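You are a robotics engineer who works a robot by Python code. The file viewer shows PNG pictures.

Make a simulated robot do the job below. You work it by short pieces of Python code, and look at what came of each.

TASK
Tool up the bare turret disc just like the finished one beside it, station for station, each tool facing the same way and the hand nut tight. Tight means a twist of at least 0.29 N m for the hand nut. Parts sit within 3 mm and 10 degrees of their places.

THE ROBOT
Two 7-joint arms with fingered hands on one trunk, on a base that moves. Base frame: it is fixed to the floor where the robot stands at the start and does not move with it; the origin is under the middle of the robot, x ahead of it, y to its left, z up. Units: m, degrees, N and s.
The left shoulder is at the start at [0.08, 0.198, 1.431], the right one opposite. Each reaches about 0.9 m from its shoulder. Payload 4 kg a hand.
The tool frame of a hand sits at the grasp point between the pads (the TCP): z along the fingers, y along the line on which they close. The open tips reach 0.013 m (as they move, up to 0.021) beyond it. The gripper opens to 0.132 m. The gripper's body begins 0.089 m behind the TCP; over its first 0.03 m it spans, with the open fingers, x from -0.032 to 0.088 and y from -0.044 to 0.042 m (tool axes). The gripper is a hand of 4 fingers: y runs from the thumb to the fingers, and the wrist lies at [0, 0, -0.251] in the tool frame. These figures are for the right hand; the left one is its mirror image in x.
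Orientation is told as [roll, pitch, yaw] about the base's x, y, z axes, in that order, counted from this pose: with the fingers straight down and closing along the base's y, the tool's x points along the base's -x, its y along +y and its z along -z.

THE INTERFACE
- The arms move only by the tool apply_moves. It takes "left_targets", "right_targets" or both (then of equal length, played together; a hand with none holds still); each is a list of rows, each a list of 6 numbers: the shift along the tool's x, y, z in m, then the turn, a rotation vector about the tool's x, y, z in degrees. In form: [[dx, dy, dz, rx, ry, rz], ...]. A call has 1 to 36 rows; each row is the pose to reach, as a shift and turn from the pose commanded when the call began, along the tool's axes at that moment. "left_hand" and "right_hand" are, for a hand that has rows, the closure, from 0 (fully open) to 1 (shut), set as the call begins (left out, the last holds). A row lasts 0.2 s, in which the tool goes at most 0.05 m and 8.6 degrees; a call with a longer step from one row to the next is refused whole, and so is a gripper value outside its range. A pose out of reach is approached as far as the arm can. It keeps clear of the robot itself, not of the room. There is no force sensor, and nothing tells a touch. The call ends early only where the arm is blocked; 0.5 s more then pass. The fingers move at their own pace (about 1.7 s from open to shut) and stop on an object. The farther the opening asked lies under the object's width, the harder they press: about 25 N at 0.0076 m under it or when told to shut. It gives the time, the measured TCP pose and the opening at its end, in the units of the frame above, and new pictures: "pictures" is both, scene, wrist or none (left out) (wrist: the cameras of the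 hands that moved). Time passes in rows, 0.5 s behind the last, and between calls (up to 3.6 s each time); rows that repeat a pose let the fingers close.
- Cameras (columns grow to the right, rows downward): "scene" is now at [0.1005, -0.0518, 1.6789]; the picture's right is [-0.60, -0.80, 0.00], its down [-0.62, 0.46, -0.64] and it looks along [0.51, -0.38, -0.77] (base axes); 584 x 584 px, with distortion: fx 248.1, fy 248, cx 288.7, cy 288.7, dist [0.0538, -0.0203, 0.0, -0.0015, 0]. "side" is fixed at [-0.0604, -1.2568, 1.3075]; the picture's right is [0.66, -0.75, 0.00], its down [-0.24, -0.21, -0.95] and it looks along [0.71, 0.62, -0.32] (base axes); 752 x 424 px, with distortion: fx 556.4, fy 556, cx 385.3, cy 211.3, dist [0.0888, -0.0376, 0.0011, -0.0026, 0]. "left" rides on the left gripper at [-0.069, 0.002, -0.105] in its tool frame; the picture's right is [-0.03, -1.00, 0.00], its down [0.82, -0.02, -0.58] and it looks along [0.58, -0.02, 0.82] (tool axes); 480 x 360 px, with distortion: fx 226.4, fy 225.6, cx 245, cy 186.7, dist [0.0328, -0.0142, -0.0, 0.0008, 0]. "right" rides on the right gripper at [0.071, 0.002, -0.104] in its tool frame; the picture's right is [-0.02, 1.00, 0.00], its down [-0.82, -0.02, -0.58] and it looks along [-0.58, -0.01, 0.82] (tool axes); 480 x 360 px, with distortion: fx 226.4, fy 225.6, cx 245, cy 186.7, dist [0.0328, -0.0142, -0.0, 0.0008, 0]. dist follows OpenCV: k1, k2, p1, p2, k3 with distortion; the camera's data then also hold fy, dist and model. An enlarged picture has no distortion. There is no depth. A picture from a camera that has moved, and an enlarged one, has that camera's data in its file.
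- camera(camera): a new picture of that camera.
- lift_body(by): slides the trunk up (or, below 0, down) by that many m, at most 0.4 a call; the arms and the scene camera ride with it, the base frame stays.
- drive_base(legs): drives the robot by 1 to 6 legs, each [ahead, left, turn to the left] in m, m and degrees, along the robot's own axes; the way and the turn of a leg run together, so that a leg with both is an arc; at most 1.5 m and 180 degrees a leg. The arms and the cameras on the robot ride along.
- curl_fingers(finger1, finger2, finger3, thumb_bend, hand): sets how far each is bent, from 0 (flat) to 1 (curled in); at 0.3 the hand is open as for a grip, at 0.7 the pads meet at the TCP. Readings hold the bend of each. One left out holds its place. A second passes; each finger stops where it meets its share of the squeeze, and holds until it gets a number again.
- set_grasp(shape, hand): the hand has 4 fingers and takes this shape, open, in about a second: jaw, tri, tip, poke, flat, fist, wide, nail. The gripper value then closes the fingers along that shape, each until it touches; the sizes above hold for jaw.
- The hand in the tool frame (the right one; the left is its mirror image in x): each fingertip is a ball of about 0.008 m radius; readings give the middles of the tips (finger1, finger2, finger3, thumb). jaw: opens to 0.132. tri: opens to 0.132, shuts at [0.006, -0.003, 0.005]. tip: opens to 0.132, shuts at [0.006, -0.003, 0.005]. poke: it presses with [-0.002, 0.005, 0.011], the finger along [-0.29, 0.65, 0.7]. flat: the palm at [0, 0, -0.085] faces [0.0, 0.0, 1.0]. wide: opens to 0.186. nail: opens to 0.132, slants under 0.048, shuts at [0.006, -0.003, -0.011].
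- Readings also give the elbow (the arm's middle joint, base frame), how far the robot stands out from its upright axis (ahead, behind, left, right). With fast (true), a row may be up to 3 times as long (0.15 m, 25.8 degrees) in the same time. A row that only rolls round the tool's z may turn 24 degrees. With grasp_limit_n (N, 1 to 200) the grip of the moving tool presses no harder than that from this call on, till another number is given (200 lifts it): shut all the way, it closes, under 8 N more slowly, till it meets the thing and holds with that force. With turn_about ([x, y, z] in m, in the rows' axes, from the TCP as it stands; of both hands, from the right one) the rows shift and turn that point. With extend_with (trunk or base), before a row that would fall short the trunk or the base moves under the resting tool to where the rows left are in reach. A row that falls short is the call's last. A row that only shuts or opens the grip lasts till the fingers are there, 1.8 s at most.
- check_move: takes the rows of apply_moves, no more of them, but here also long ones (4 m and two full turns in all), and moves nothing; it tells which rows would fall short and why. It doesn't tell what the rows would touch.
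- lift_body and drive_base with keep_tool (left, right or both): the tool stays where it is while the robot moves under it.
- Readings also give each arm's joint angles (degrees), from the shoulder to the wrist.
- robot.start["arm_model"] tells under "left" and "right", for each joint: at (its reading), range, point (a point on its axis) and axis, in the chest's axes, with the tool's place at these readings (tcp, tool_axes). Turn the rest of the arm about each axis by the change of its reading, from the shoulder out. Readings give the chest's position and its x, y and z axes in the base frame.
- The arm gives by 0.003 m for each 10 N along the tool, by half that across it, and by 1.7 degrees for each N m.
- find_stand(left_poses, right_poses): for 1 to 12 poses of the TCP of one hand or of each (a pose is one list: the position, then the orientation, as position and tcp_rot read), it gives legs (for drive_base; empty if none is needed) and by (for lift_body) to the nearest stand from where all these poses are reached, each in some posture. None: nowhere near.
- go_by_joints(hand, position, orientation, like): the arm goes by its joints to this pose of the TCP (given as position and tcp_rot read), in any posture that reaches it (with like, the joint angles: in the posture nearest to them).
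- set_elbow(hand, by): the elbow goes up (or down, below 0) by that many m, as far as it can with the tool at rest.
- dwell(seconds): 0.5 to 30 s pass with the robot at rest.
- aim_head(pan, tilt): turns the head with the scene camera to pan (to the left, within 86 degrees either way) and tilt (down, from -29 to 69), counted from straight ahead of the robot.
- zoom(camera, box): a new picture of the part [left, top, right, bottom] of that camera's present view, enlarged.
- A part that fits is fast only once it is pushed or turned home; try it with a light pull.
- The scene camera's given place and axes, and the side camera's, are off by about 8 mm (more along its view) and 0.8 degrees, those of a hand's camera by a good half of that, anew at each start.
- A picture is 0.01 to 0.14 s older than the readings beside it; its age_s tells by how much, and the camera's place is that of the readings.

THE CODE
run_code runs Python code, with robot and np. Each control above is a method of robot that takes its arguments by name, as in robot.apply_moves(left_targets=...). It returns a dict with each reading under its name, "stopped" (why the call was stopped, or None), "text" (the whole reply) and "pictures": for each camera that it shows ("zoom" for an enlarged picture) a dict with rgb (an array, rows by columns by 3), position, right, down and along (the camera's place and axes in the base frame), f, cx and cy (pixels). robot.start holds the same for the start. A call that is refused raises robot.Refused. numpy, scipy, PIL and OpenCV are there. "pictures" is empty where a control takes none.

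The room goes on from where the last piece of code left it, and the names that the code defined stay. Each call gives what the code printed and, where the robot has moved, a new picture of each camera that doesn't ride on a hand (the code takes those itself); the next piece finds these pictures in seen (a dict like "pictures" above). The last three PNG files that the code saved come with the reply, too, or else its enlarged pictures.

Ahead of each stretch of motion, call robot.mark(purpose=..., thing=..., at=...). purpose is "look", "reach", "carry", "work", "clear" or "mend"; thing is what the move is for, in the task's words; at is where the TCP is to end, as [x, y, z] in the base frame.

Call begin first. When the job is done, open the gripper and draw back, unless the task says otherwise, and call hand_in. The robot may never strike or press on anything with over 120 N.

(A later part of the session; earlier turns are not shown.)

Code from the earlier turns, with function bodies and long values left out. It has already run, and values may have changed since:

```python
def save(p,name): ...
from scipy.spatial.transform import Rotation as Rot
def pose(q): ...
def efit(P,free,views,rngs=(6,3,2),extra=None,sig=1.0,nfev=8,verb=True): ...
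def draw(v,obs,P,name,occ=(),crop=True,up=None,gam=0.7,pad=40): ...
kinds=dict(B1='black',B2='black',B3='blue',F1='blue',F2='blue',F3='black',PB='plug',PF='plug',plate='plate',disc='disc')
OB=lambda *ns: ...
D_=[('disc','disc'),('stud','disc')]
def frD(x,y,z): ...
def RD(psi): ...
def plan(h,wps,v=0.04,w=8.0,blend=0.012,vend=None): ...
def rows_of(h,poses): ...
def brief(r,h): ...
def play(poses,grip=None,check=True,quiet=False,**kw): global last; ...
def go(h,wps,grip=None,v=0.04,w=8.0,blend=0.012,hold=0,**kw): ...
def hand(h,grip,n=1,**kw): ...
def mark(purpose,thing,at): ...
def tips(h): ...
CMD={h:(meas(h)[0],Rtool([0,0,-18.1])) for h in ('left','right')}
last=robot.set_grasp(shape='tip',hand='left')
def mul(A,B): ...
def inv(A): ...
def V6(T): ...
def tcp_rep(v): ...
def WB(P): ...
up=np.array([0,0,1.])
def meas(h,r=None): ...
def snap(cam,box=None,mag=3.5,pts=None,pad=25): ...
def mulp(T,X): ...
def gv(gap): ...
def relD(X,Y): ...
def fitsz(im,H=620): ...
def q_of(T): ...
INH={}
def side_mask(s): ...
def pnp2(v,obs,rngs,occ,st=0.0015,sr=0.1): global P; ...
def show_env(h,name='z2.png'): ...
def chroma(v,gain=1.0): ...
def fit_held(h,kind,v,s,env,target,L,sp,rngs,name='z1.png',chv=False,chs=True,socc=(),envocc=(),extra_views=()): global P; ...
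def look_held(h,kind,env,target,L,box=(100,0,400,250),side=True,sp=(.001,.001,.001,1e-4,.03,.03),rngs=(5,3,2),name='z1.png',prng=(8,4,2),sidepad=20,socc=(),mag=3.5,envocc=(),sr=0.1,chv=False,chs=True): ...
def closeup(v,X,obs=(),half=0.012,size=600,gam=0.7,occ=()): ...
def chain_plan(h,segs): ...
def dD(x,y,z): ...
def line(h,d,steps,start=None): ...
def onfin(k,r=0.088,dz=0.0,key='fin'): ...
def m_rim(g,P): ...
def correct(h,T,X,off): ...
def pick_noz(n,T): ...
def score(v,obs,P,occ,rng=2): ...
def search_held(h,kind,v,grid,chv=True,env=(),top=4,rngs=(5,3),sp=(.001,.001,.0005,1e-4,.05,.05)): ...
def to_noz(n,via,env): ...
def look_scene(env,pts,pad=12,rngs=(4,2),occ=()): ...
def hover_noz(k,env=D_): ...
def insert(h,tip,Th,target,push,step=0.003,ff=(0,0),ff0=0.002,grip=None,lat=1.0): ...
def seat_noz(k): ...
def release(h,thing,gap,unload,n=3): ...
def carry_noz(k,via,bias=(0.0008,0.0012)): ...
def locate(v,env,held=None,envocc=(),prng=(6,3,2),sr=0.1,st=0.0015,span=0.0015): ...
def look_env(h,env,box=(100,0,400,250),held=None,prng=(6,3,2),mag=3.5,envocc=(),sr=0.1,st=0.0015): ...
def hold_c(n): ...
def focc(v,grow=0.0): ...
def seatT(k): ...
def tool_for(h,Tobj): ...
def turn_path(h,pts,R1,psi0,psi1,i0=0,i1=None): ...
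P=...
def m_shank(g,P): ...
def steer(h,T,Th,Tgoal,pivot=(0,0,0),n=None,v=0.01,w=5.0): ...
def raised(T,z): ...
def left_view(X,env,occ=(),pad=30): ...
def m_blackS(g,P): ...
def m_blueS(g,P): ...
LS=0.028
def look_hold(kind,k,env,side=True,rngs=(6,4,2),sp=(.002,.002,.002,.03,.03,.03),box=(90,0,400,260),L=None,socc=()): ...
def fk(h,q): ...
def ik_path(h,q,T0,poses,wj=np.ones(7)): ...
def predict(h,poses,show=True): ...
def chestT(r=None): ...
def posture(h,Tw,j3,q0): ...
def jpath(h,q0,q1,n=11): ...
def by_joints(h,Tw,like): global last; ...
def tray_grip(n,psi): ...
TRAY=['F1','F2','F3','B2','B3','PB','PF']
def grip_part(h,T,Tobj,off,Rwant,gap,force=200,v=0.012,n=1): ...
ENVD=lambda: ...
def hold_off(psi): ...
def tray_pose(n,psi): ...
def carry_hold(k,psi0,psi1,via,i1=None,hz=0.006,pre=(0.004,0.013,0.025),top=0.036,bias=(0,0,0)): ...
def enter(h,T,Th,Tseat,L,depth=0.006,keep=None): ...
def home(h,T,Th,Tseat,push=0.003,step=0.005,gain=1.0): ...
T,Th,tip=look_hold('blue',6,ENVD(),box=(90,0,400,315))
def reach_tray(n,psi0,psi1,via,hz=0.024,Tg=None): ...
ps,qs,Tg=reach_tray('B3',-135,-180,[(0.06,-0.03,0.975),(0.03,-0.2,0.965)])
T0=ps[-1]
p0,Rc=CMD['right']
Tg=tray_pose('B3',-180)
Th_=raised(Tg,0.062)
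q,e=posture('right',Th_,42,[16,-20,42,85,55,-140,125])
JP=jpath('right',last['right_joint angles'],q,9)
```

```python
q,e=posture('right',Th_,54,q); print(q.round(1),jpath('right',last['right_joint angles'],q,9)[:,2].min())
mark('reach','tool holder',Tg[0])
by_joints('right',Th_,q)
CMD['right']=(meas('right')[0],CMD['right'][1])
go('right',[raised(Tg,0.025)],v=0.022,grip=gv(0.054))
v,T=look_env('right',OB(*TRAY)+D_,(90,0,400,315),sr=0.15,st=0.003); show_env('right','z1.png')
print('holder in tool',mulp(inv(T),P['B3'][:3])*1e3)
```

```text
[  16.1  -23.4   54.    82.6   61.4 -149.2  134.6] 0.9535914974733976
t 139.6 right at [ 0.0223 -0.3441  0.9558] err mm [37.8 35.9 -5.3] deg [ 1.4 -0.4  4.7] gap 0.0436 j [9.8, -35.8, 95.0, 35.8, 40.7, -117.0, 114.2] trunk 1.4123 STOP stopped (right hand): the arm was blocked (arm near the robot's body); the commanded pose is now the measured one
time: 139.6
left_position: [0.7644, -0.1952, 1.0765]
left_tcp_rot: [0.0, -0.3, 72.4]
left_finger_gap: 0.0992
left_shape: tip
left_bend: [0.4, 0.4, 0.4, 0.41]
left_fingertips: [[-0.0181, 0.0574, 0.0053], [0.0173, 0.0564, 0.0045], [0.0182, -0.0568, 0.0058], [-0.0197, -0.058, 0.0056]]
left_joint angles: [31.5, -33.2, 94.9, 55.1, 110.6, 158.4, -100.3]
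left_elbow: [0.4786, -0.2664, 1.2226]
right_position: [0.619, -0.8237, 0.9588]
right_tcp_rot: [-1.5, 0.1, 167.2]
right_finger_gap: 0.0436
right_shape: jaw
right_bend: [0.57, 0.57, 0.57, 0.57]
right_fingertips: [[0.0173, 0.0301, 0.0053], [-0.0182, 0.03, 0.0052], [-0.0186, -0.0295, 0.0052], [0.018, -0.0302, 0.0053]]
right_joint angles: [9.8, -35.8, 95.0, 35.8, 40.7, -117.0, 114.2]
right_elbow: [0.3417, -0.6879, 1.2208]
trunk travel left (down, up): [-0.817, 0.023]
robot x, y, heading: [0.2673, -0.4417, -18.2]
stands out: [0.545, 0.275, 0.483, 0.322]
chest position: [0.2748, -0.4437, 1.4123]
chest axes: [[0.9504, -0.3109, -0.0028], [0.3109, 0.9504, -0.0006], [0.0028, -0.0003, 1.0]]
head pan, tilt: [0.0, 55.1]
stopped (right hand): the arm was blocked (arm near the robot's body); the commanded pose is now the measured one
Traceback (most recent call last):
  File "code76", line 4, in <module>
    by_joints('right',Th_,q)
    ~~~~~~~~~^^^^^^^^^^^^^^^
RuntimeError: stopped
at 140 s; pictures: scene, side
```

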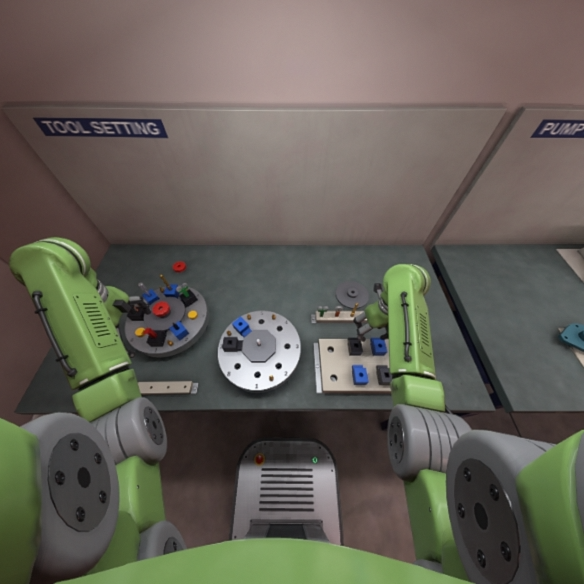

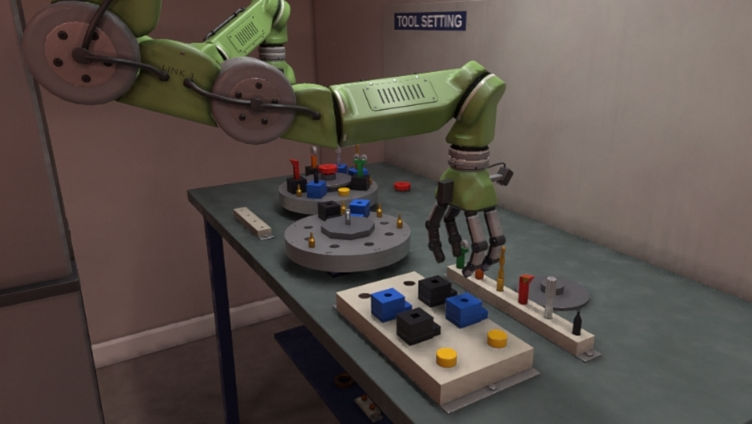

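```python
def elbow_by(h,j3):
    q0=last[h+'_joint angles']; T0=mul(chestT(),fk(h,q0)[0]); q,e=posture(h,T0,j3,q0); print('posture',q.round(0),round(e,5)); return float(fk(h,q)[1][3][2]-fk(h,q0)[1][3][2])
by=elbow_by('right',48); print(by)
mark('mend','tool holder',Tg[0])
last=robot.set_elbow(hand='right',by=by); brief(last,'right')
ps=plan('right',[raised(Tg,0.045),raised(Tg,0.025)],v=0.025,blend=0.008); predict('right',ps)
mark('reach','tool holder',Tg[0])
play({'right':ps},{'right':gv(0.054)})
v,T=look_env('right',OB(*TRAY)+D_,(90,0,400,315),sr=0.15,st=0.003); show_env('right','z1.png')
print('holder in tool',mulp(inv(T),P['B3'][:3])*1e3)
```

```text
posture [  10.  -15.   48.   80.  121. -212.  195.] 0.0
-0.09286104012395513
t 140.8 right at [ 0.0214 -0.3438  0.9569] err mm [-0.8  0.3  1.1] deg [-0.1  0.  -0. ] gap 0.0436 j [9.7, -35.6, 94.1, 37.9, 41.7, -119.0, 115.3] trunk 1.4088  
predict end [  16.  -43.   92.   44.   37. -113.  111.] min x3 -0.035 j7 111.0 115.0 j6 119.0
t 141.8 right at [ 0.0111 -0.3544  0.9533] err mm [26.7 25.6 29.1] deg [ 0.7 -0.2  3.4] gap 0.0532 j [11.4, -38.4, 94.8, 39.5, 40.9, -118.3, 114.6] trunk 1.4076 STOP stopped in row 3 (right hand): the arm was blocked (arm near the robot's body); the commanded pose is now the measured one
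time: 141.8
left_position: [0.7633, -0.1951, 1.0774]
left_tcp_rot: [0.0, -0.3, 72.4]
left_finger_gap: 0.0992
left_shape: tip
left_bend: [0.4, 0.4, 0.4, 0.41]
left_fingertips: [[-0.0181, 0.0574, 0.0053], [0.0173, 0.0564, 0.0045], [0.0182, -0.0568, 0.0058], [-0.0197, -0.058, 0.0056]]
left_joint angles: [31.5, -33.4, 96.2, 54.2, 109.9, 159.2, -101.0]
left_elbow: [0.479, -0.2634, 1.224]
right_position: [0.6053, -0.8302, 0.9562]
right_tcp_rot: [-0.8, 0.1, 165.9]
right_finger_gap: 0.0532
right_shape: jaw
right_bend: [0.54, 0.54, 0.54, 0.54]
right_fingertips: [[0.0188, 0.0356, 0.0051], [-0.0184, 0.0348, 0.0057], [-0.0178, -0.0344, 0.0054], [0.0181, -0.0349, 0.0048]]
right_joint angles: [11.4, -38.4, 94.8, 39.5, 40.9, -118.3, 114.6]
right_elbow: [0.3327, -0.6832, 1.2133]
right joints allow a turn about the tool's z of: [50.0, -320.0]
trunk travel left (down, up): [-0.817, 0.023]
robot x, y, heading: [0.2673, -0.4418, -18.2]
stands out: [0.533, 0.275, 0.482, 0.335]
chest position: [0.2738, -0.4432, 1.4076]
chest axes: [[0.9505, -0.3108, -0.0019], [0.3108, 0.9505, -0.0004], [0.002, -0.0002, 1.0]]
head pan, tilt: [0.0, 55.1]
stopped in row 3 (right hand): the arm was blocked (arm near the robot's body); the commanded pose is now the measured one
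Traceback (most recent call last):
  File "code77", line 9, in <module>
    play({'right':ps},{'right':gv(0.054)})
    ~~~~^^^^^^^^^^^^^^^^^^^^^^^^^^^^^^^^^^
RuntimeError: stopped
at 142 s; pictures: scene, side
```

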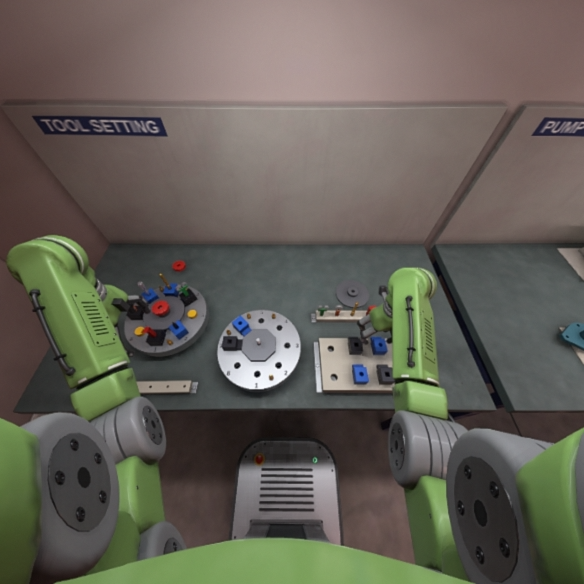

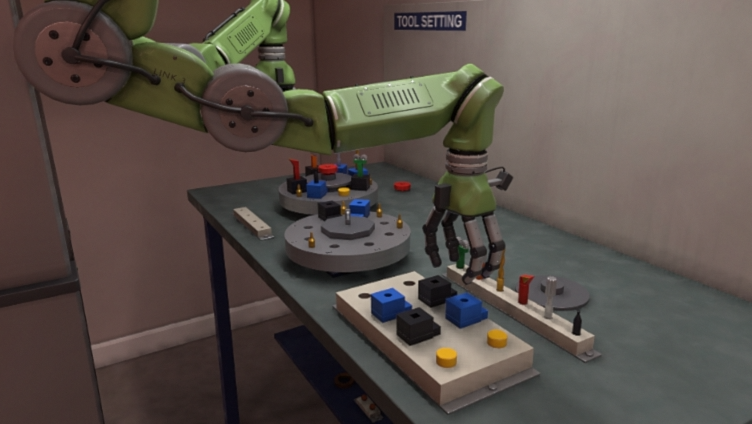

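```python
print(robot.set_elbow.__doc__)
p,R=CMD['right']
for name,tg in [('B3 -180',raised(tray_pose('B3',-180),0.03)),('fwd',(p+dD(0.03,0.03,0),R))]:
    print(name,robot.check_move(right_targets=rows_of('right',[tg]))['text'].split('\n')[0][:400])
wp=turn_path('right',[p+dD(0.002,0,0),raised(tray_pose('B3',0),0.045)[0]],RD(0),-176.6,0,0,1)
ps=plan('right',wp+[raised(tray_pose('B3',0),0.025)],v=0.04); qs=predict('right',ps); print(qs[::3].round(0), [round(fk('right',q)[1][2][0],3) for q in qs[::3]])
print(robot.find_stand(right_poses=[[*mul(inv(WB(P)),tray_pose('B3',-180))[0],0,0,162.5]])['text'])
```

```text
None
B3 -180 every row is in reach
fwd every row is in reach
predict end [  16.  -31.   65.   69.   47. -130.  -60.] min x3 -0.024 j7 -60.0 112.0 j6 133.0
[[  11.  -38.   94.   40.   41. -119.  112.]
 [  12.  -37.   91.   43.   42. -121.   89.]
 [  13.  -37.   88.   47.   43. -123.   66.]
 [  13.  -36.   85.   51.   44. -125.   43.]
 [  14.  -36.   82.   55.   45. -127.   21.]
 [  14.  -35.   78.   59.   47. -129.   -2.]
 [  15.  -34.   74.   63.   48. -131.  -25.]
 [  16.  -33.   71.   67.   49. -133.  -48.]
 [  16.  -31.   65.   69.   47. -130.  -60.]] [np.float64(-0.024), np.float64(-0.023), np.float64(-0.022), np.float64(-0.02), np.float64(-0.018), np.float64(-0.016), np.float64(-0.014), np.float64(-0.011), np.float64(-0.006)]
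legs: []
by: 0.0
at 142 s; pictures: scene, side
```

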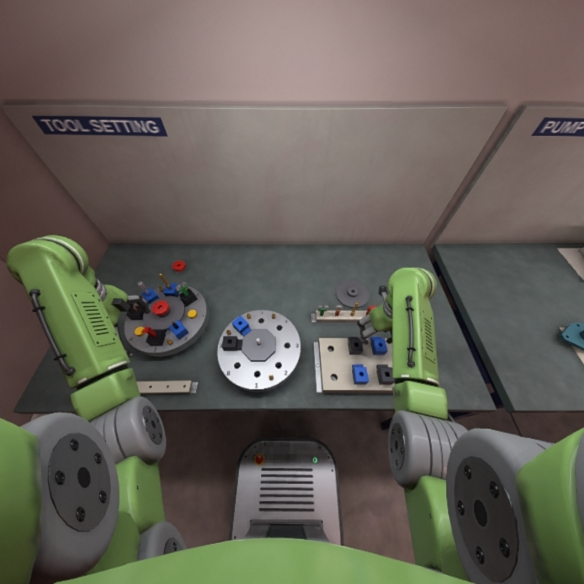

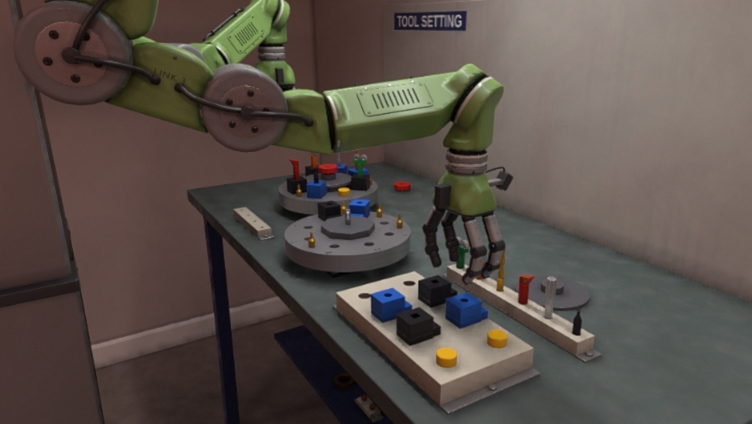

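```python
mark('mend','tool holder',tray_pose('B3',-180)[0])
def resync():
    for h in ('left','right'):
        m=meas(h); CMD[h]=(m[0],m[1])
last=robot.drive_base(legs=[[-0.06,0.025,0]]); print(last['text'])
```

```text
time: 143.4
left_position: [0.7082, -0.1492, 1.0792]
left_tcp_rot: [-0.3, -0.2, 72.4]
left_finger_gap: 0.0992
left_shape: tip
left_bend: [0.4, 0.4, 0.4, 0.41]
left_fingertips: [[-0.0183, 0.0568, 0.0053], [0.0177, 0.0576, 0.0053], [0.0182, -0.0568, 0.0058], [-0.0197, -0.058, 0.0056]]
left_joint angles: [31.6, -33.5, 96.3, 54.3, 110.0, 159.2, -101.0]
left_elbow: [0.4291, -0.2199, 1.2203]
right_position: [0.5516, -0.7861, 0.958]
right_tcp_rot: [-0.9, 0.3, 165.8]
right_finger_gap: 0.053
right_shape: jaw
right_bend: [0.54, 0.54, 0.54, 0.54]
right_fingertips: [[0.0188, 0.0356, 0.0051], [-0.0184, 0.0348, 0.0057], [-0.0178, -0.0344, 0.0054], [0.0181, -0.0349, 0.0048]]
right_joint angles: [11.5, -38.6, 94.8, 39.6, 40.9, -118.2, 114.5]
right_elbow: [0.2829, -0.6437, 1.2136]
trunk travel left (down, up): [-0.817, 0.023]
robot x, y, heading: [0.2188, -0.3991, -17.9]
stands out: [0.527, 0.275, 0.484, 0.334]
chest position: [0.2197, -0.3978, 1.4075]
chest axes: [[0.9505, -0.3108, 0.003], [0.3108, 0.9505, -0.0017], [-0.0023, 0.0026, 1.0]]
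head pan, tilt: [0.0, 55.1]
at 143 s; pictures: scene, side
```

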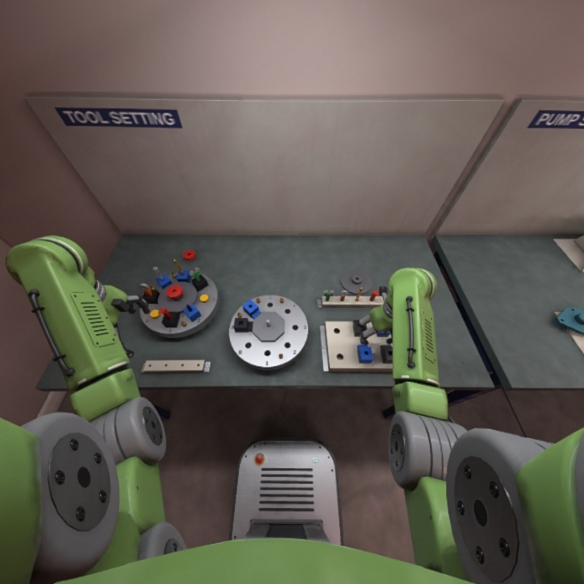

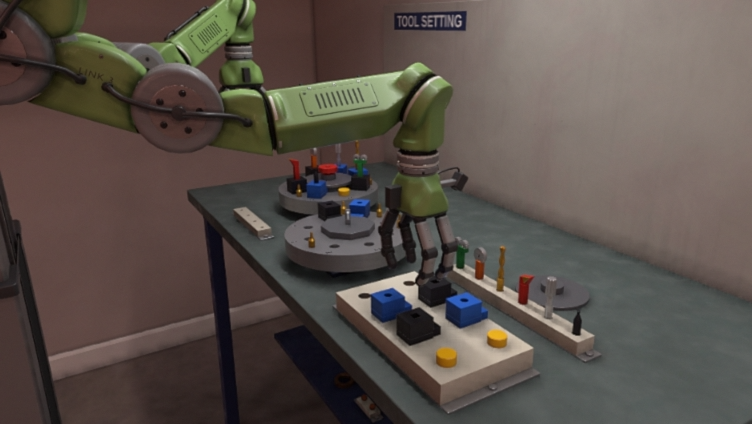

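```python
def refresh_from_cam(h):
    p=robot.camera(camera=h)['pictures'][h]; p['cam']=h; T=mul(WB(P),tcp_rep(p)); Tb=tcp_rep(p)
    last[h+'_position']=Tb[0].tolist(); last[h+'_tcp_rot']=Rot.from_matrix(Tb[1]@np.diag([-1.,1,-1])).as_euler('xyz',degrees=True).tolist(); CMD[h]=T
refresh_from_cam('left'); refresh_from_cam('right')
v,T=look_env('right',OB(*TRAY)+D_,(90,0,400,315),sr=0.2,st=0.003); CMD['right']=T
Tg=tray_pose('B3',-180)
ps=plan('right',[raised(Tg,0.048),raised(Tg,0.025)],v=0.03,blend=0.008); predict('right',ps)
mark('reach','tool holder',Tg[0])
play({'right':ps})
v,T=look_env('right',OB(*TRAY)+D_,(90,0,400,315),sr=0.15,st=0.003); show_env('right','z1.png')
print('holder in tool',mulp(inv(T),P['B3'][:3])*1e3)
```

```text
edges [(310, 313, 0.6)]
R77 shift [-0.2  -0.02  0.07] deg [ 0.1  -0.01  0.09] sd [0.24 0.25 0.1 ]
 true [-0.0546 -0.3283  0.9544] psi -176.51 tilt [ 0.82 -0.12] | true-cmd [ 0.03  1.52 -0.1 ] [-0.04 -0.1  -0.08] | true-rep [ 0.03  1.52 -0.1 ]
predict end [  17.  -20.   82.   31.   37. -113.  110.] min x3 -0.018 j7 110.0 114.0 j6 118.0
t 145.4 right at [-0.0115 -0.382   0.9229] err mm [ 4.  -2.  -1.2] deg [ 0.  -0.1  0. ] gap 0.053 j [16.9, -21.1, 82.6, 30.7, 37.0, -112.6, 109.4] trunk 1.4077  
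edges [(269, 274, 0.49)]
R78 shift [-0.29 -0.19  0.19] deg [ 0.15 -0.09  0.03] sd [0.15 0.14 0.06]
 true [-0.0123 -0.3817  0.922 ] psi -179.94 tilt [ 0.13 -0.09] | true-cmd [ 3.21 -1.69 -2.16] [ 0.13 -0.09  0.06] | true-rep [ 0.02 -0.04 -1.63]
holder in tool [12.207  -1.5665 50.8594]
at 145 s; pictures: scene, side, z1.png
```

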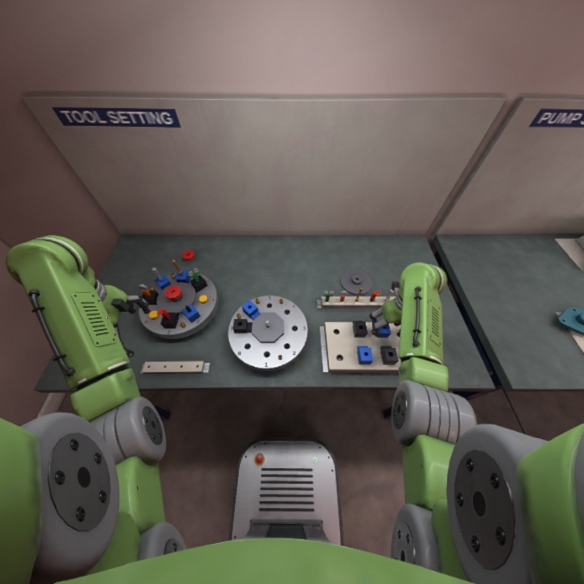

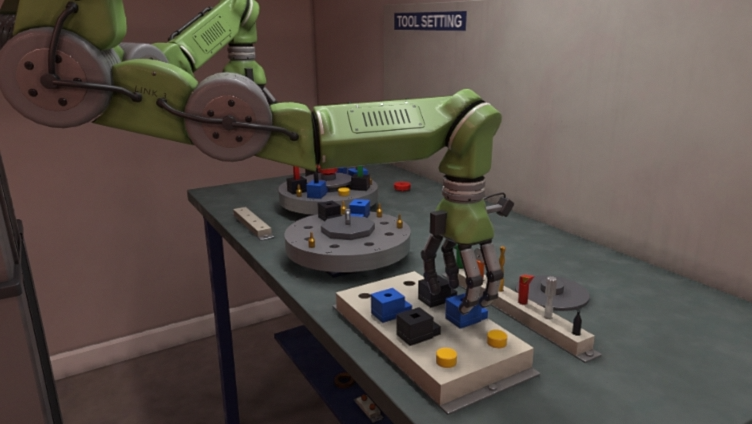

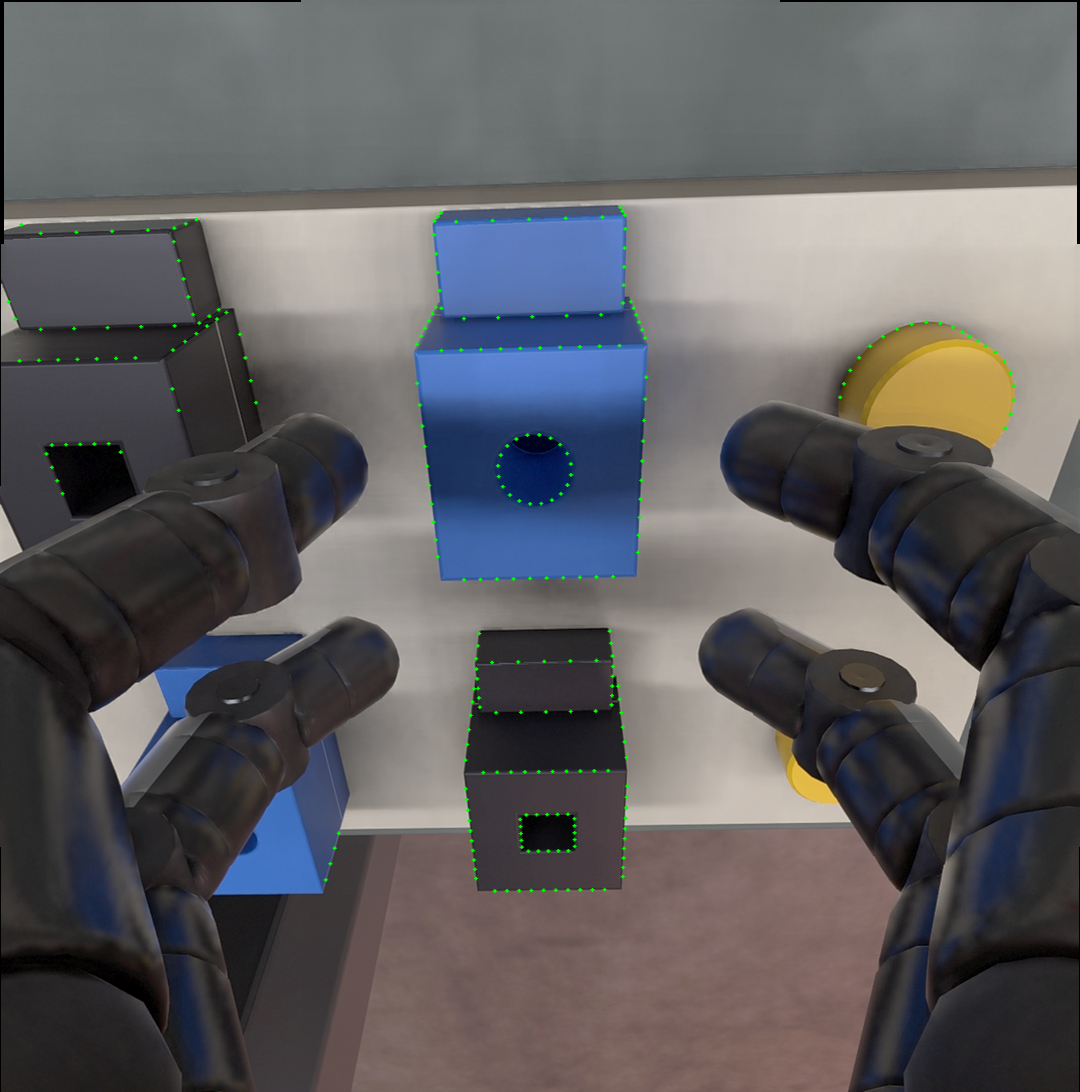

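```python
grip_part('right',T,pose(P['B3']),hold_off(-180),RD(-180),0.0,force=25)
def carry_hold(k,psi0,psi1,via,i1=None,hz=0.006,pre=(0.004,0.012,0.024),top=0.036,bias=(0,0,0),L=None):
    L=LS if L is None else L
    p0,Rc=CMD['right']; Tt=tool_for('right',seatT(k)); hov=Tt[0]+(L+hz)*up+dD(*bias)
    pts=[p0+top*up]+[frD(*w) for w in via]+[hov+0.038*up,hov+0.015*up,hov]
    wp=turn_path('right',pts,Tt[1],psi0,psi1,0,len(pts)-3 if i1 is None else i1)
    ps=chain_plan('right',([line('right',up,pre)] if len(pre) else [])+[(wp,dict(v=0.04,blend=0.008))]); predict('right',ps+[raised(Tt,-0.004)])
    t=robot.check_move(right_targets=rows_of('right',ps+[raised(Tt,-0.004)]))['text'].split('\n')[0]; print(len(ps),t[:300])
    if 'every' not in t: raise RuntimeError('reach')
    return ps,Tt
ps,Tt=carry_hold(5,-180,0,[(0.0,-0.34,0.985),(0.03,-0.22,1.0),(0.085,-0.07,1.0)],top=0.072,bias=(-0.001,0,0.002))
mark('carry','tool holder',Tt[0])
play({'right':ps[:3]},check=False); tips('right')
assert abs(last['right_fingertips'][0][1])>0.018
```

```text
t 146.3 right at [-0.0151 -0.3788  0.9004] err mm [ 3.7 -0.5 -0.9] deg [ 0.2  0.1 -0.1] gap 0.053 j [16.6, -20.8, 79.5, 30.7, 35.1, -109.0, 107.9] trunk 1.4077  
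t 147.6 right at [-0.0149 -0.379   0.9008] err mm [0.6 1.  1.7] deg [ 0.1  0.2 -0.2] gap 0.0291 j [16.6, -20.8, 79.5, 30.8, 35.1, -108.9, 107.8] trunk 1.4076  
jaw [0.59, 0.64, 0.63, 0.6] [[18.0, 26.8, 6.1], [-17.8, 17.8, 4.5], [-17.4, -18.9, 5.5], [18.1, -23.5, 5.5]]
predict end [ -28.   38.   23.   27.   34. -106.  -29.] min x3 0.012 j7 -29.0 113.0 j6 130.0
30 right hand would fall short: row 28, 29, 30, 31 (row 28: joint 4, 7 at its end (1 is at the shoulder); short by 0.007 m and 158.0 degrees; another posture of the arm reaches the last pose; with extend_with the robot looks for a place from which the rows are in reach)
Traceback (most recent call last):
  File "code81", line 12, in <module>
    ps,Tt=carry_hold(5,-180,0,[(0.0,-0.34,0.985),(0.03,-0.22,1.0),(0.085,-0.07,1.0)],top=0.072,bias=(-0.001,0,0.002))
          ~~~~~~~~~~^^^^^^^^^^^^^^^^^^^^^^^^^^^^^^^^^^^^^^^^^^^^^^^^^^^^^^^^^^^^^^^^^^^^^^^^^^^^^^^^^^^^^^^^^^^^^^^^^
  File "code81", line 10, in carry_hold
    if 'every' not in t: raise RuntimeError('reach')
                         ^^^^^^^^^^^^^^^^^^^^^^^^^^^
RuntimeError: reach
at 148 s; pictures: scene, side
```

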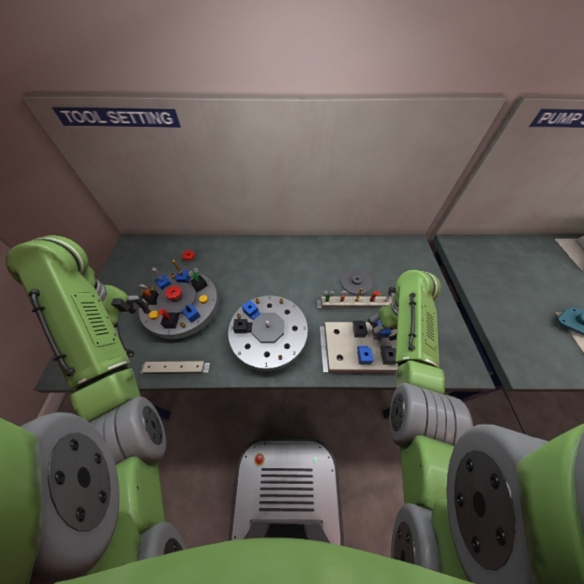

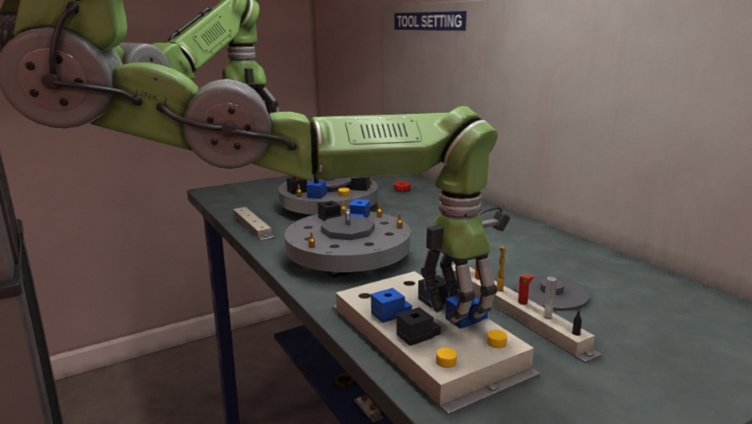

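```python
src16=r'''
def rows_of(h,poses):
    p0,R0=CMD[h]; out=[]; prev=np.zeros(3)
    for p,R in poses:
        rv=Rot.from_matrix(R0.T@R).as_rotvec(degrees=True); n=np.linalg.norm(rv)
        if n>90:
            alt=rv*(n-360)/n
            if np.linalg.norm(alt-prev)<np.linalg.norm(rv-prev): rv=alt
        prev=rv; out.append([*map(float,R0.T@(p-p0)),*map(float,rv)])
    return out
'''
open('lib16.py','w').write(src16); exec(src16)
ps,Tt=carry_hold(5,-180,0,[(0.0,-0.34,0.985),(0.03,-0.22,1.0),(0.085,-0.07,1.0)],top=0.072,bias=(-0.001,0,0.002))
mark('carry','tool holder',Tt[0])
play({'right':ps[:3]},check=False); tips('right')
assert abs(last['right_fingertips'][0][1])>0.018
play({'right':ps[3:]}); tips('right')
T,Th,tip=look_hold('blue',5,ENVD(),rngs=(8,4,2),box=(90,0,400,315)); show_env('right')
```

```text
predict end [ -28.   38.   23.   27.   34. -106.  -29.] min x3 0.012 j7 -29.0 113.0 j6 130.0
30 every row is in reach
t 148.9 right at [-0.0143 -0.3778  0.9234] err mm [1.2 2.2 0.3] deg [ 0.1  0.1 -0.2] gap 0.0105 j [16.5, -22.4, 83.7, 30.9, 37.0, -112.7, 109.9] trunk 1.4077  
jaw [0.71, 0.71, 0.71, 0.65] [[18.5, 8.7, 1.7], [-18.5, 6.0, 5.4], [-18.2, -5.7, 6.2], [17.5, -10.8, 3.2]]
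Traceback (most recent call last):
  File "code82", line 17, in <module>
    assert abs(last['right_fingertips'][0][1])>0.018
           ^^^^^^^^^^^^^^^^^^^^^^^^^^^^^^^^^^^^^^^^^
AssertionError
at 149 s; pictures: scene, side
```

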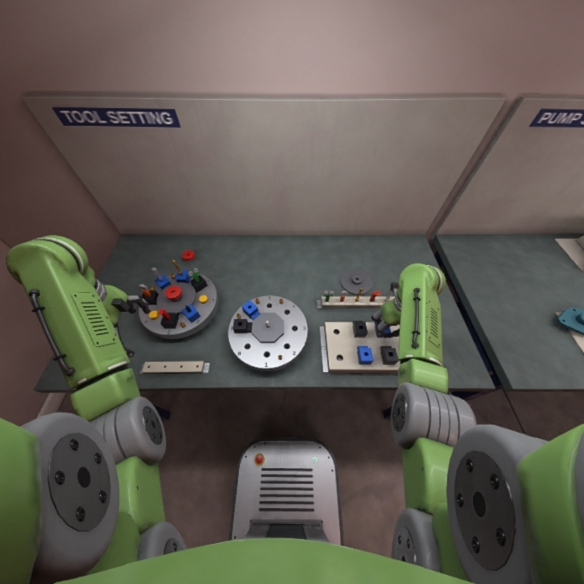

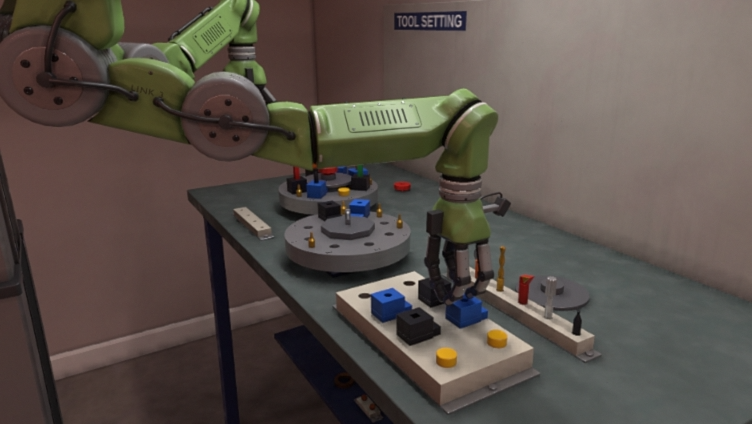

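```python
mark('mend','tool holder',tray_pose('B3',-180)[0])
hand('right',gv(0.054)); tips('right')
v,T=look_env('right',OB('B2','F2','F3','PB','PF'),(90,0,400,315),sr=0.15,st=0.003,envocc=OB('B3'))
Q,sd,Ms=efit(P,{'B3':(P['B3'],np.array([.002,.002,.001,.1]))},[(v,OB('B3'),focc(v))],(8,4,2)); print(relD(Q['B3'][:3],P['B3'][:3]),np.degrees(Q['B3'][3]-P['B3'][3]))
P['B3']=Q['B3']; draw(v,OB(*TRAY),P,'z1.png',occ=focc(v),crop=False);
```

```text
t 149.9 right at [-0.0166 -0.3779  0.924 ] err mm [-1.   2.1  0.9] deg [ 0.1  0.2 -0.2] gap 0.0532 j [16.5, -22.5, 83.8, 30.9, 37.0, -112.8, 110.0] trunk 1.4077  
jaw [0.54, 0.54, 0.54, 0.54] [[18.7, 34.0, 4.6], [-17.5, 33.7, 5.1], [-17.8, -34.6, 4.6], [18.2, -35.5, 4.3]]
edges [(190, 195, 0.39)]
R79 shift [-0.23 -0.17  0.08] deg [ 0.1  -0.1  -0.03] sd [0.24 0.17 0.06]
 true [-0.0159 -0.3778  0.9228] psi 179.99 tilt [0.18 0.08] | true-cmd [-0.33  2.21 -0.34] [ 0.18  0.08 -0.01] | true-rep [ 1.66  0.98 -0.17]
edges [(96, 98, 0.56)]
[ 0.09 -0.07  0.14] -0.07268273029070305
at 150 s; pictures: scene, side, z1.png
```

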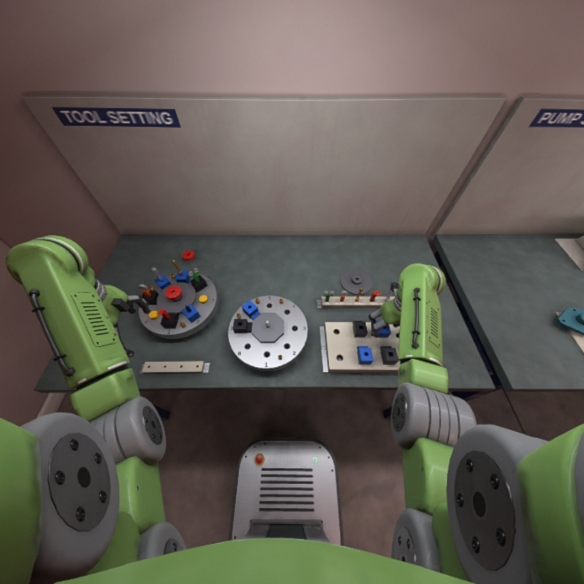

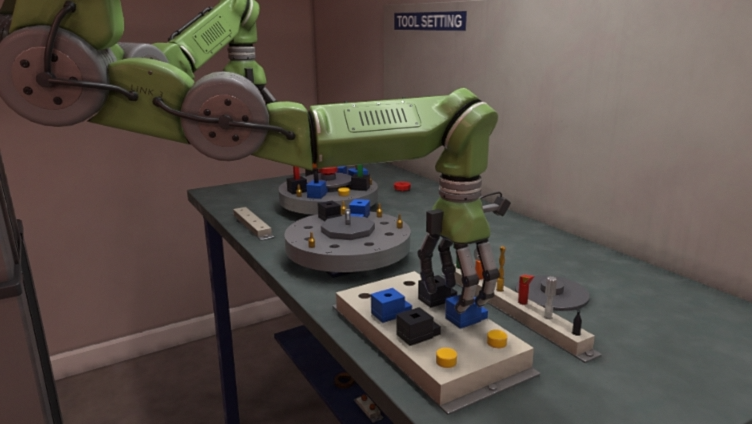

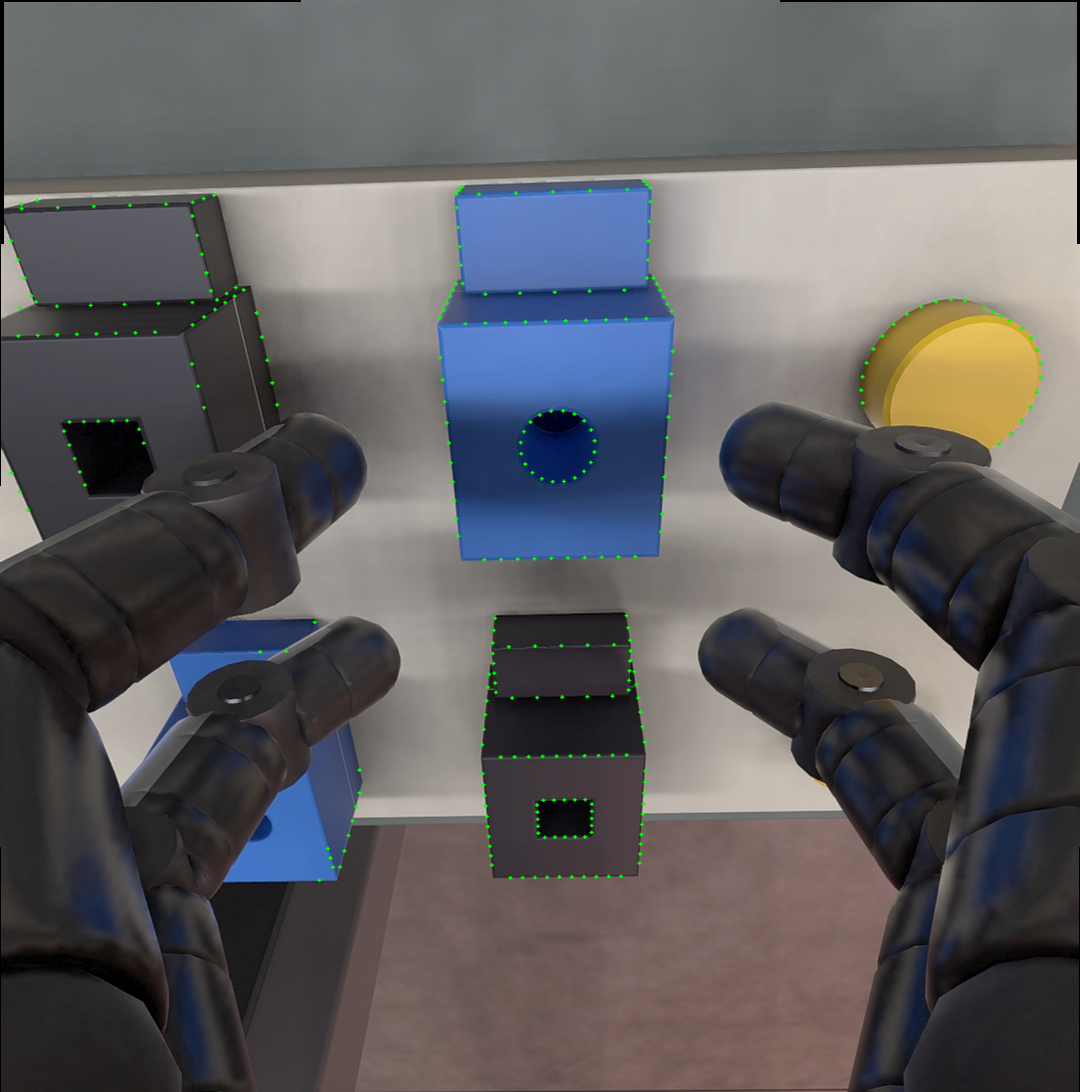

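```python
def span(h,pair):
    t=np.array(last[h+'_fingertips']); i,j=(0,3) if pair=='near' else (1,2); return (t[i,1]-t[j,1]-0.016)*1e3
def squeeze(h,pair,width,force=25,sink=6.0,n=5,g=1.0):
    hand(h,g,n=n,grasp_limit_n=force); tips(h)
    for i in range(3):
        if span(h,pair)<width-sink: break
        play({h:[CMD[h]]*2},check=False,quiet=True); tips(h)
    print('span %.1f of %.1f'%(span(h,pair),width))
def grip_part(h,T,Tobj,off,Rwant,pair,width,force=25,v=0.012,sink=6.0,n=5,g=1.0):
    p,R=CMD[h]; dR=Rwant@T[1].T; Tn=(Tobj[0]-Rwant@off,Rwant)
    go(h,[(p+Tn[0]-T[0],dR@R)],v=v); CMD[h]=Tn
    squeeze(h,pair,width,force,sink,n,g); INH[h]=mul(inv(Tn),Tobj)
grip_part('right',T,pose(P['B3']),hold_off(-180),RD(-180),'near',36)
assert span('right','near')<31
ps,Tt=carry_hold(5,-180,0,[(0.0,-0.34,0.985),(0.03,-0.22,1.0),(0.085,-0.07,1.0)],top=0.072,bias=(-0.001,0,0.002),pre=(0.003,0.009,0.018))
mark('carry','tool holder',Tt[0])
play({'right':ps[:3]},check=False); tips('right')
s=snap('side',pts=[P['B3'][:3]+0.03*up],mag=6,pad=20); save(s,'z1.png')
```

```text
t 150.9 right at [-0.0144 -0.3817  0.8999] err mm [0.7 0.6 0.3] deg [ 0.3  0.3 -0.2] gap 0.0535 j [16.9, -20.5, 79.7, 30.3, 35.1, -108.9, 107.5] trunk 1.4077  
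t 153.2 right at [-0.0148 -0.3807  0.9007] err mm [ 0.7 -0.7  1.4] deg [ 0.1  0.2 -0.2] gap 0.0196 j [16.8, -20.6, 79.6, 30.4, 35.0, -108.8, 107.5] trunk 1.4076  
jaw [0.61, 0.71, 0.71, 0.6] [[17.7, 22.2, 4.9], [-18.2, 4.3, 5.3], [-17.8, -6.9, 4.8], [17.6, -23.8, 5.8]]
jaw [0.62, 0.72, 0.71, 0.6] [[17.7, 22.2, 4.9], [-18.2, 4.3, 5.3], [-18.2, -4.9, 3.7], [17.7, -22.6, 4.5]]
span 28.8 of 36.0
predict end [ -28.   38.   23.   27.   34. -107.  -29.] min x3 0.012 j7 -29.0 113.0 j6 130.0
30 every row is in reach
t 154.8 right at [-0.0151 -0.3805  0.9201] err mm [ 0.3 -0.5  2.8] deg [ 0.1  0.3 -0.2] gap 0.0197 j [16.8, -21.7, 82.9, 30.3, 36.6, -112.0, 109.1] trunk 1.4076  
jaw [0.62, 0.72, 0.71, 0.6] [[17.7, 22.2, 4.9], [-18.2, 4.3, 5.3], [-18.2, -4.9, 3.7], [17.7, -22.6, 4.5]]
at 155 s; pictures: scene, side, z1.png
```

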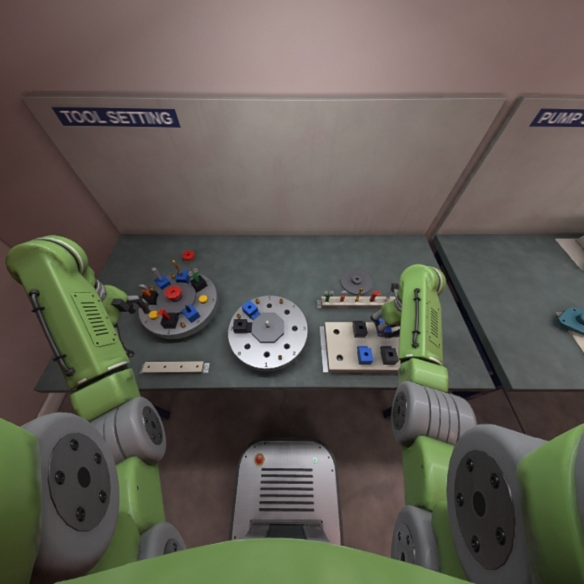

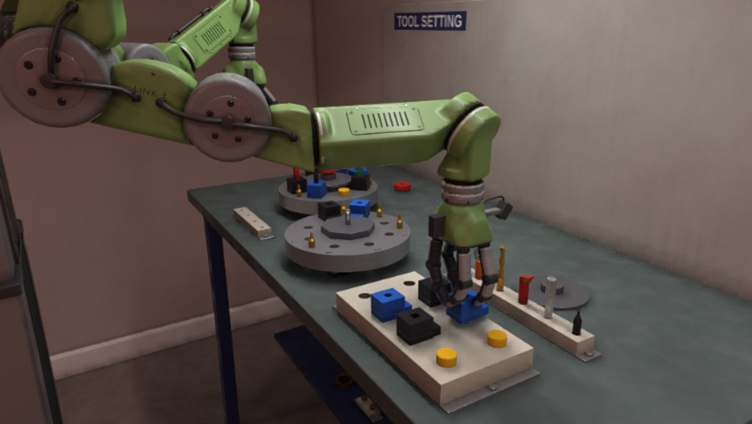

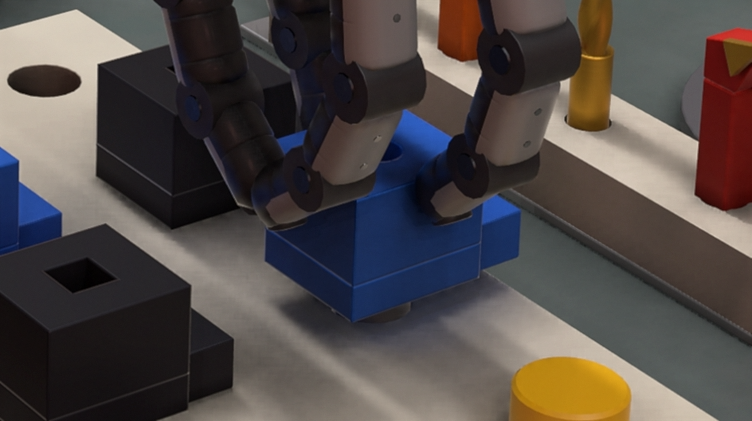

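```python
v,T=look_env('right',OB('B2','F2','F3','PB','PF'),(90,0,400,315),held='blue',sr=0.1,st=0.001)
I0=INH['right']
search_held('right','blue',v,[np.array([dx,0,dz,0,0,0]) for dx in (-.002,0,.002) for dz in (0,.002,.004,.006,.008)],chv=False,rngs=(8,4),sp=(.002,.002,.003,.03,.03,.03))
T,Th,tip=fit_held('right','blue',v,s,OB('F3'),P['B3'][:3],LS,(.002,.002,.002,.03,.03,.03),(6,4,2),chs=False)
```

```text
edges [(136, 141, 0.41)]
R81 shift [-0.33 -0.05  0.21] deg [ 0.18 -0.01 -0.07] sd [0.24 0.16 0.06]
 true [-0.0147 -0.3813  0.9175] psi -179.97 tilt [0.14 0.29] | true-cmd [ 0.74 -1.25  0.25] [0.14 0.29 0.03] | true-rep [ 0.04  1.15 -1.2 ]
scores [60.4, 58.5, 41.8, 29.3]
edges [(84, 89, 0.6), (51, 55, 0.91)]
held: yaw -0.39 tilt [ 0.57 -0.31] base-target [ 0.7  -0.13  8.68] tip-target [  0.86   0.15 -19.31] sd [0.1  0.09 0.08] [0.15 0.21 0.18]
in tool [15.66 -1.03 37.49] moved [ 0.26 -0.32 -0.67]
at 155 s; pictures: z1.png
```

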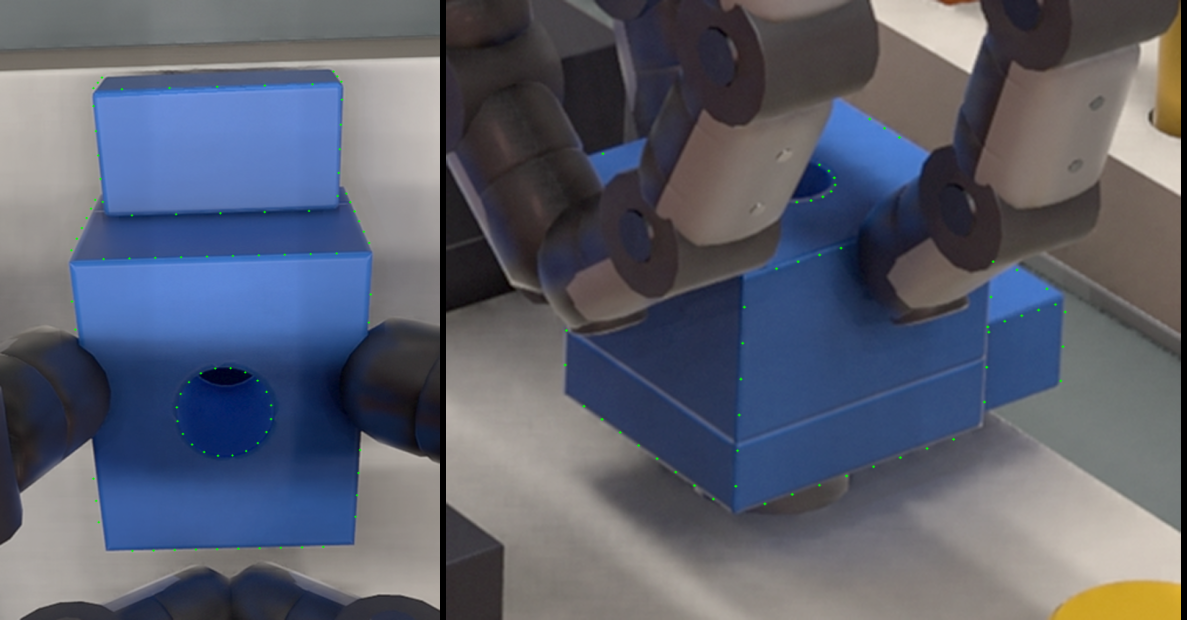

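```python
mark('mend','tool holder',tray_pose('B3',-180)[0])
p,R=CMD['right']
play({'right':[(p+dD(-0.0003,0,-z),R) for z in (0.004,0.0075,0.0086)]})
hand('right',gv(0.044)); tips('right')
v,T=look_env('right',OB('B2','F2','F3','PB','PF'),(90,0,400,315),sr=0.1,st=0.001,envocc=OB('B3'))
Q,sd,Ms=efit(P,{'B3':(P['B3'],np.array([.002,.002,.001,.1]))},[(v,OB('B3'),focc(v))],(8,4,2)); print(relD(Q['B3'][:3],P['B3'][:3]),np.degrees(Q['B3'][3]-P['B3'][3]))
P['B3']=np.r_[Q['B3'][:2],0.8711,Q['B3'][3]]
GZ=0.0245
grip_part('right',T,pose(P['B3']),hold_off(-180)+np.array([0,-0.0005,0]),RD(-180),'near',36,n=8,sink=6.8)
play({'right':line('right',up,[0.0015,0.003,0.005,0.008,0.012])},check=False); tips('right')
v,T=look_env('right',OB('B2','F2','F3','PB','PF'),(90,0,400,315),held='blue',sr=0.1,st=0.001)
s=snap('side',pts=[P['B3'][:3]+0.03*up],mag=6,pad=20)
GH=[np.array([dx,0,dz,0,0,0]) for dx in (-.002,0,.002) for dz in (0,.002,.004,.006,.008,.010)]
search_held('right','blue',v,GH,chv=False,rngs=(8,4),sp=(.002,.002,.003,.03,.03,.03))
T,Th,tip=fit_held('right','blue',v,s,OB('F3'),P['B3'][:3],LS,(.002,.002,.002,.03,.03,.03),(6,4,2),chs=False)
```

```text
t 155.8 right at [-0.0142 -0.3815  0.9117] err mm [ 1.5 -1.4  3. ] deg [ 0.1  0.4 -0.2] gap 0.0197 j [16.9, -20.9, 81.4, 30.1, 35.8, -110.4, 108.4] trunk 1.4077  
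t 157.4 right at [-0.0148 -0.3828  0.9113] err mm [ 1.  -2.8  2.6] deg [ 0.1  0.2 -0.2] gap 0.043 j [16.9, -20.9, 81.3, 30.1, 35.7, -110.2, 108.2] trunk 1.4077  
jaw [0.57, 0.57, 0.57, 0.57] [[18.1, 30.1, 6.3], [-18.1, 29.0, 6.0], [-18.0, -30.0, 5.0], [17.8, -29.8, 4.8]]
edges [(161, 163, 0.4)]
R82 shift [-0.23 -0.06  0.08] deg [ 0.12 -0.04  0.03] sd [0.24 0.16 0.06]
 true [-0.0143 -0.3815  0.9086] psi -180.00 tilt [0.16 0.22] | true-cmd [ 1.45 -1.45 -0.12] [0.16 0.22 0.  ] | true-rep [ 1.92  0.34 -0.42]
edges [(97, 98, 0.63)]
[ 0.47 -0.81 -0.25] 0.1304660183990533
t 158.5 right at [-0.0147 -0.3816  0.8973] err mm [ 1.7 -1.6  1.6] deg [-0.2  0.  -0.1] gap 0.043 j [16.8, -21.2, 79.5, 30.8, 34.0, -107.5, 107.0] trunk 1.4077  
t 161.0 right at [-0.0154 -0.3823  0.8969] err mm [-0.4 -0.9  1.3] deg [-0.4 -0.  -0.1] gap 0.0208 j [16.7, -21.2, 79.4, 30.7, 34.0, -107.5, 107.0] trunk 1.4068  
jaw [0.62, 0.72, 0.71, 0.6] [[18.0, 22.7, 4.9], [-18.1, 4.5, 4.3], [-18.3, -6.0, 4.5], [18.3, -22.7, 4.4]]
jaw [0.62, 0.72, 0.71, 0.6] [[18.0, 22.7, 4.9], [-18.1, 4.5, 4.3], [-18.3, -6.0, 4.5], [17.7, -22.9, 4.8]]
jaw [0.62, 0.72, 0.71, 0.6] [[18.0, 22.7, 4.9], [-18.1, 4.5, 4.3], [-18.3, -6.0, 4.5], [17.7, -22.9, 4.8]]
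jaw [0.62, 0.72, 0.71, 0.6] [[18.0, 22.7, 4.9], [-18.1, 4.5, 4.3], [-18.3, -6.0, 4.5], [17.7, -22.9, 4.8]]
span 29.6 of 36.0
t 163.9 right at [-0.0164 -0.3816  0.9093] err mm [-1.4 -0.2  1.7] deg [-0.5  0.1 -0.1] gap 0.0206 j [16.7, -22.1, 81.7, 30.8, 35.1, -109.6, 108.1] trunk 1.4073  
jaw [0.62, 0.72, 0.71, 0.6] [[18.0, 22.7, 4.9], [-18.1, 4.5, 4.3], [-18.3, -6.0, 4.5], [17.7, -22.9, 4.8]]
edges [(132, 133, 0.39)]
R83 shift [-0.34 -0.03  0.18] deg [ 0.17 -0.01 -0.03] sd [0.21 0.15 0.06]
 true [-0.016  -0.3812  0.9075] psi -179.97 tilt [-0.33 -0.16] | true-cmd [-1.01  0.14 -0.14] [-0.33 -0.16  0.03] | true-rep [ 1.11  0.38 -1.18]
scores [68.1, 67.9, 66.8, 66.5]
edges [(98, 98, 0.52), (37, 39, 0.38)]
held: yaw 0.09 tilt [0.09 0.45] base-target [-0.39 -0.03 12.48] tip-target [ -0.6    0.02 -15.52] sd [0.06 0.07 0.06] [0.13 0.15 0.12]
in tool [16.06 -0.46 23.92] moved [-0.02  0.01  0.07]
at 164 s; pictures: scene, side, z1.png
```

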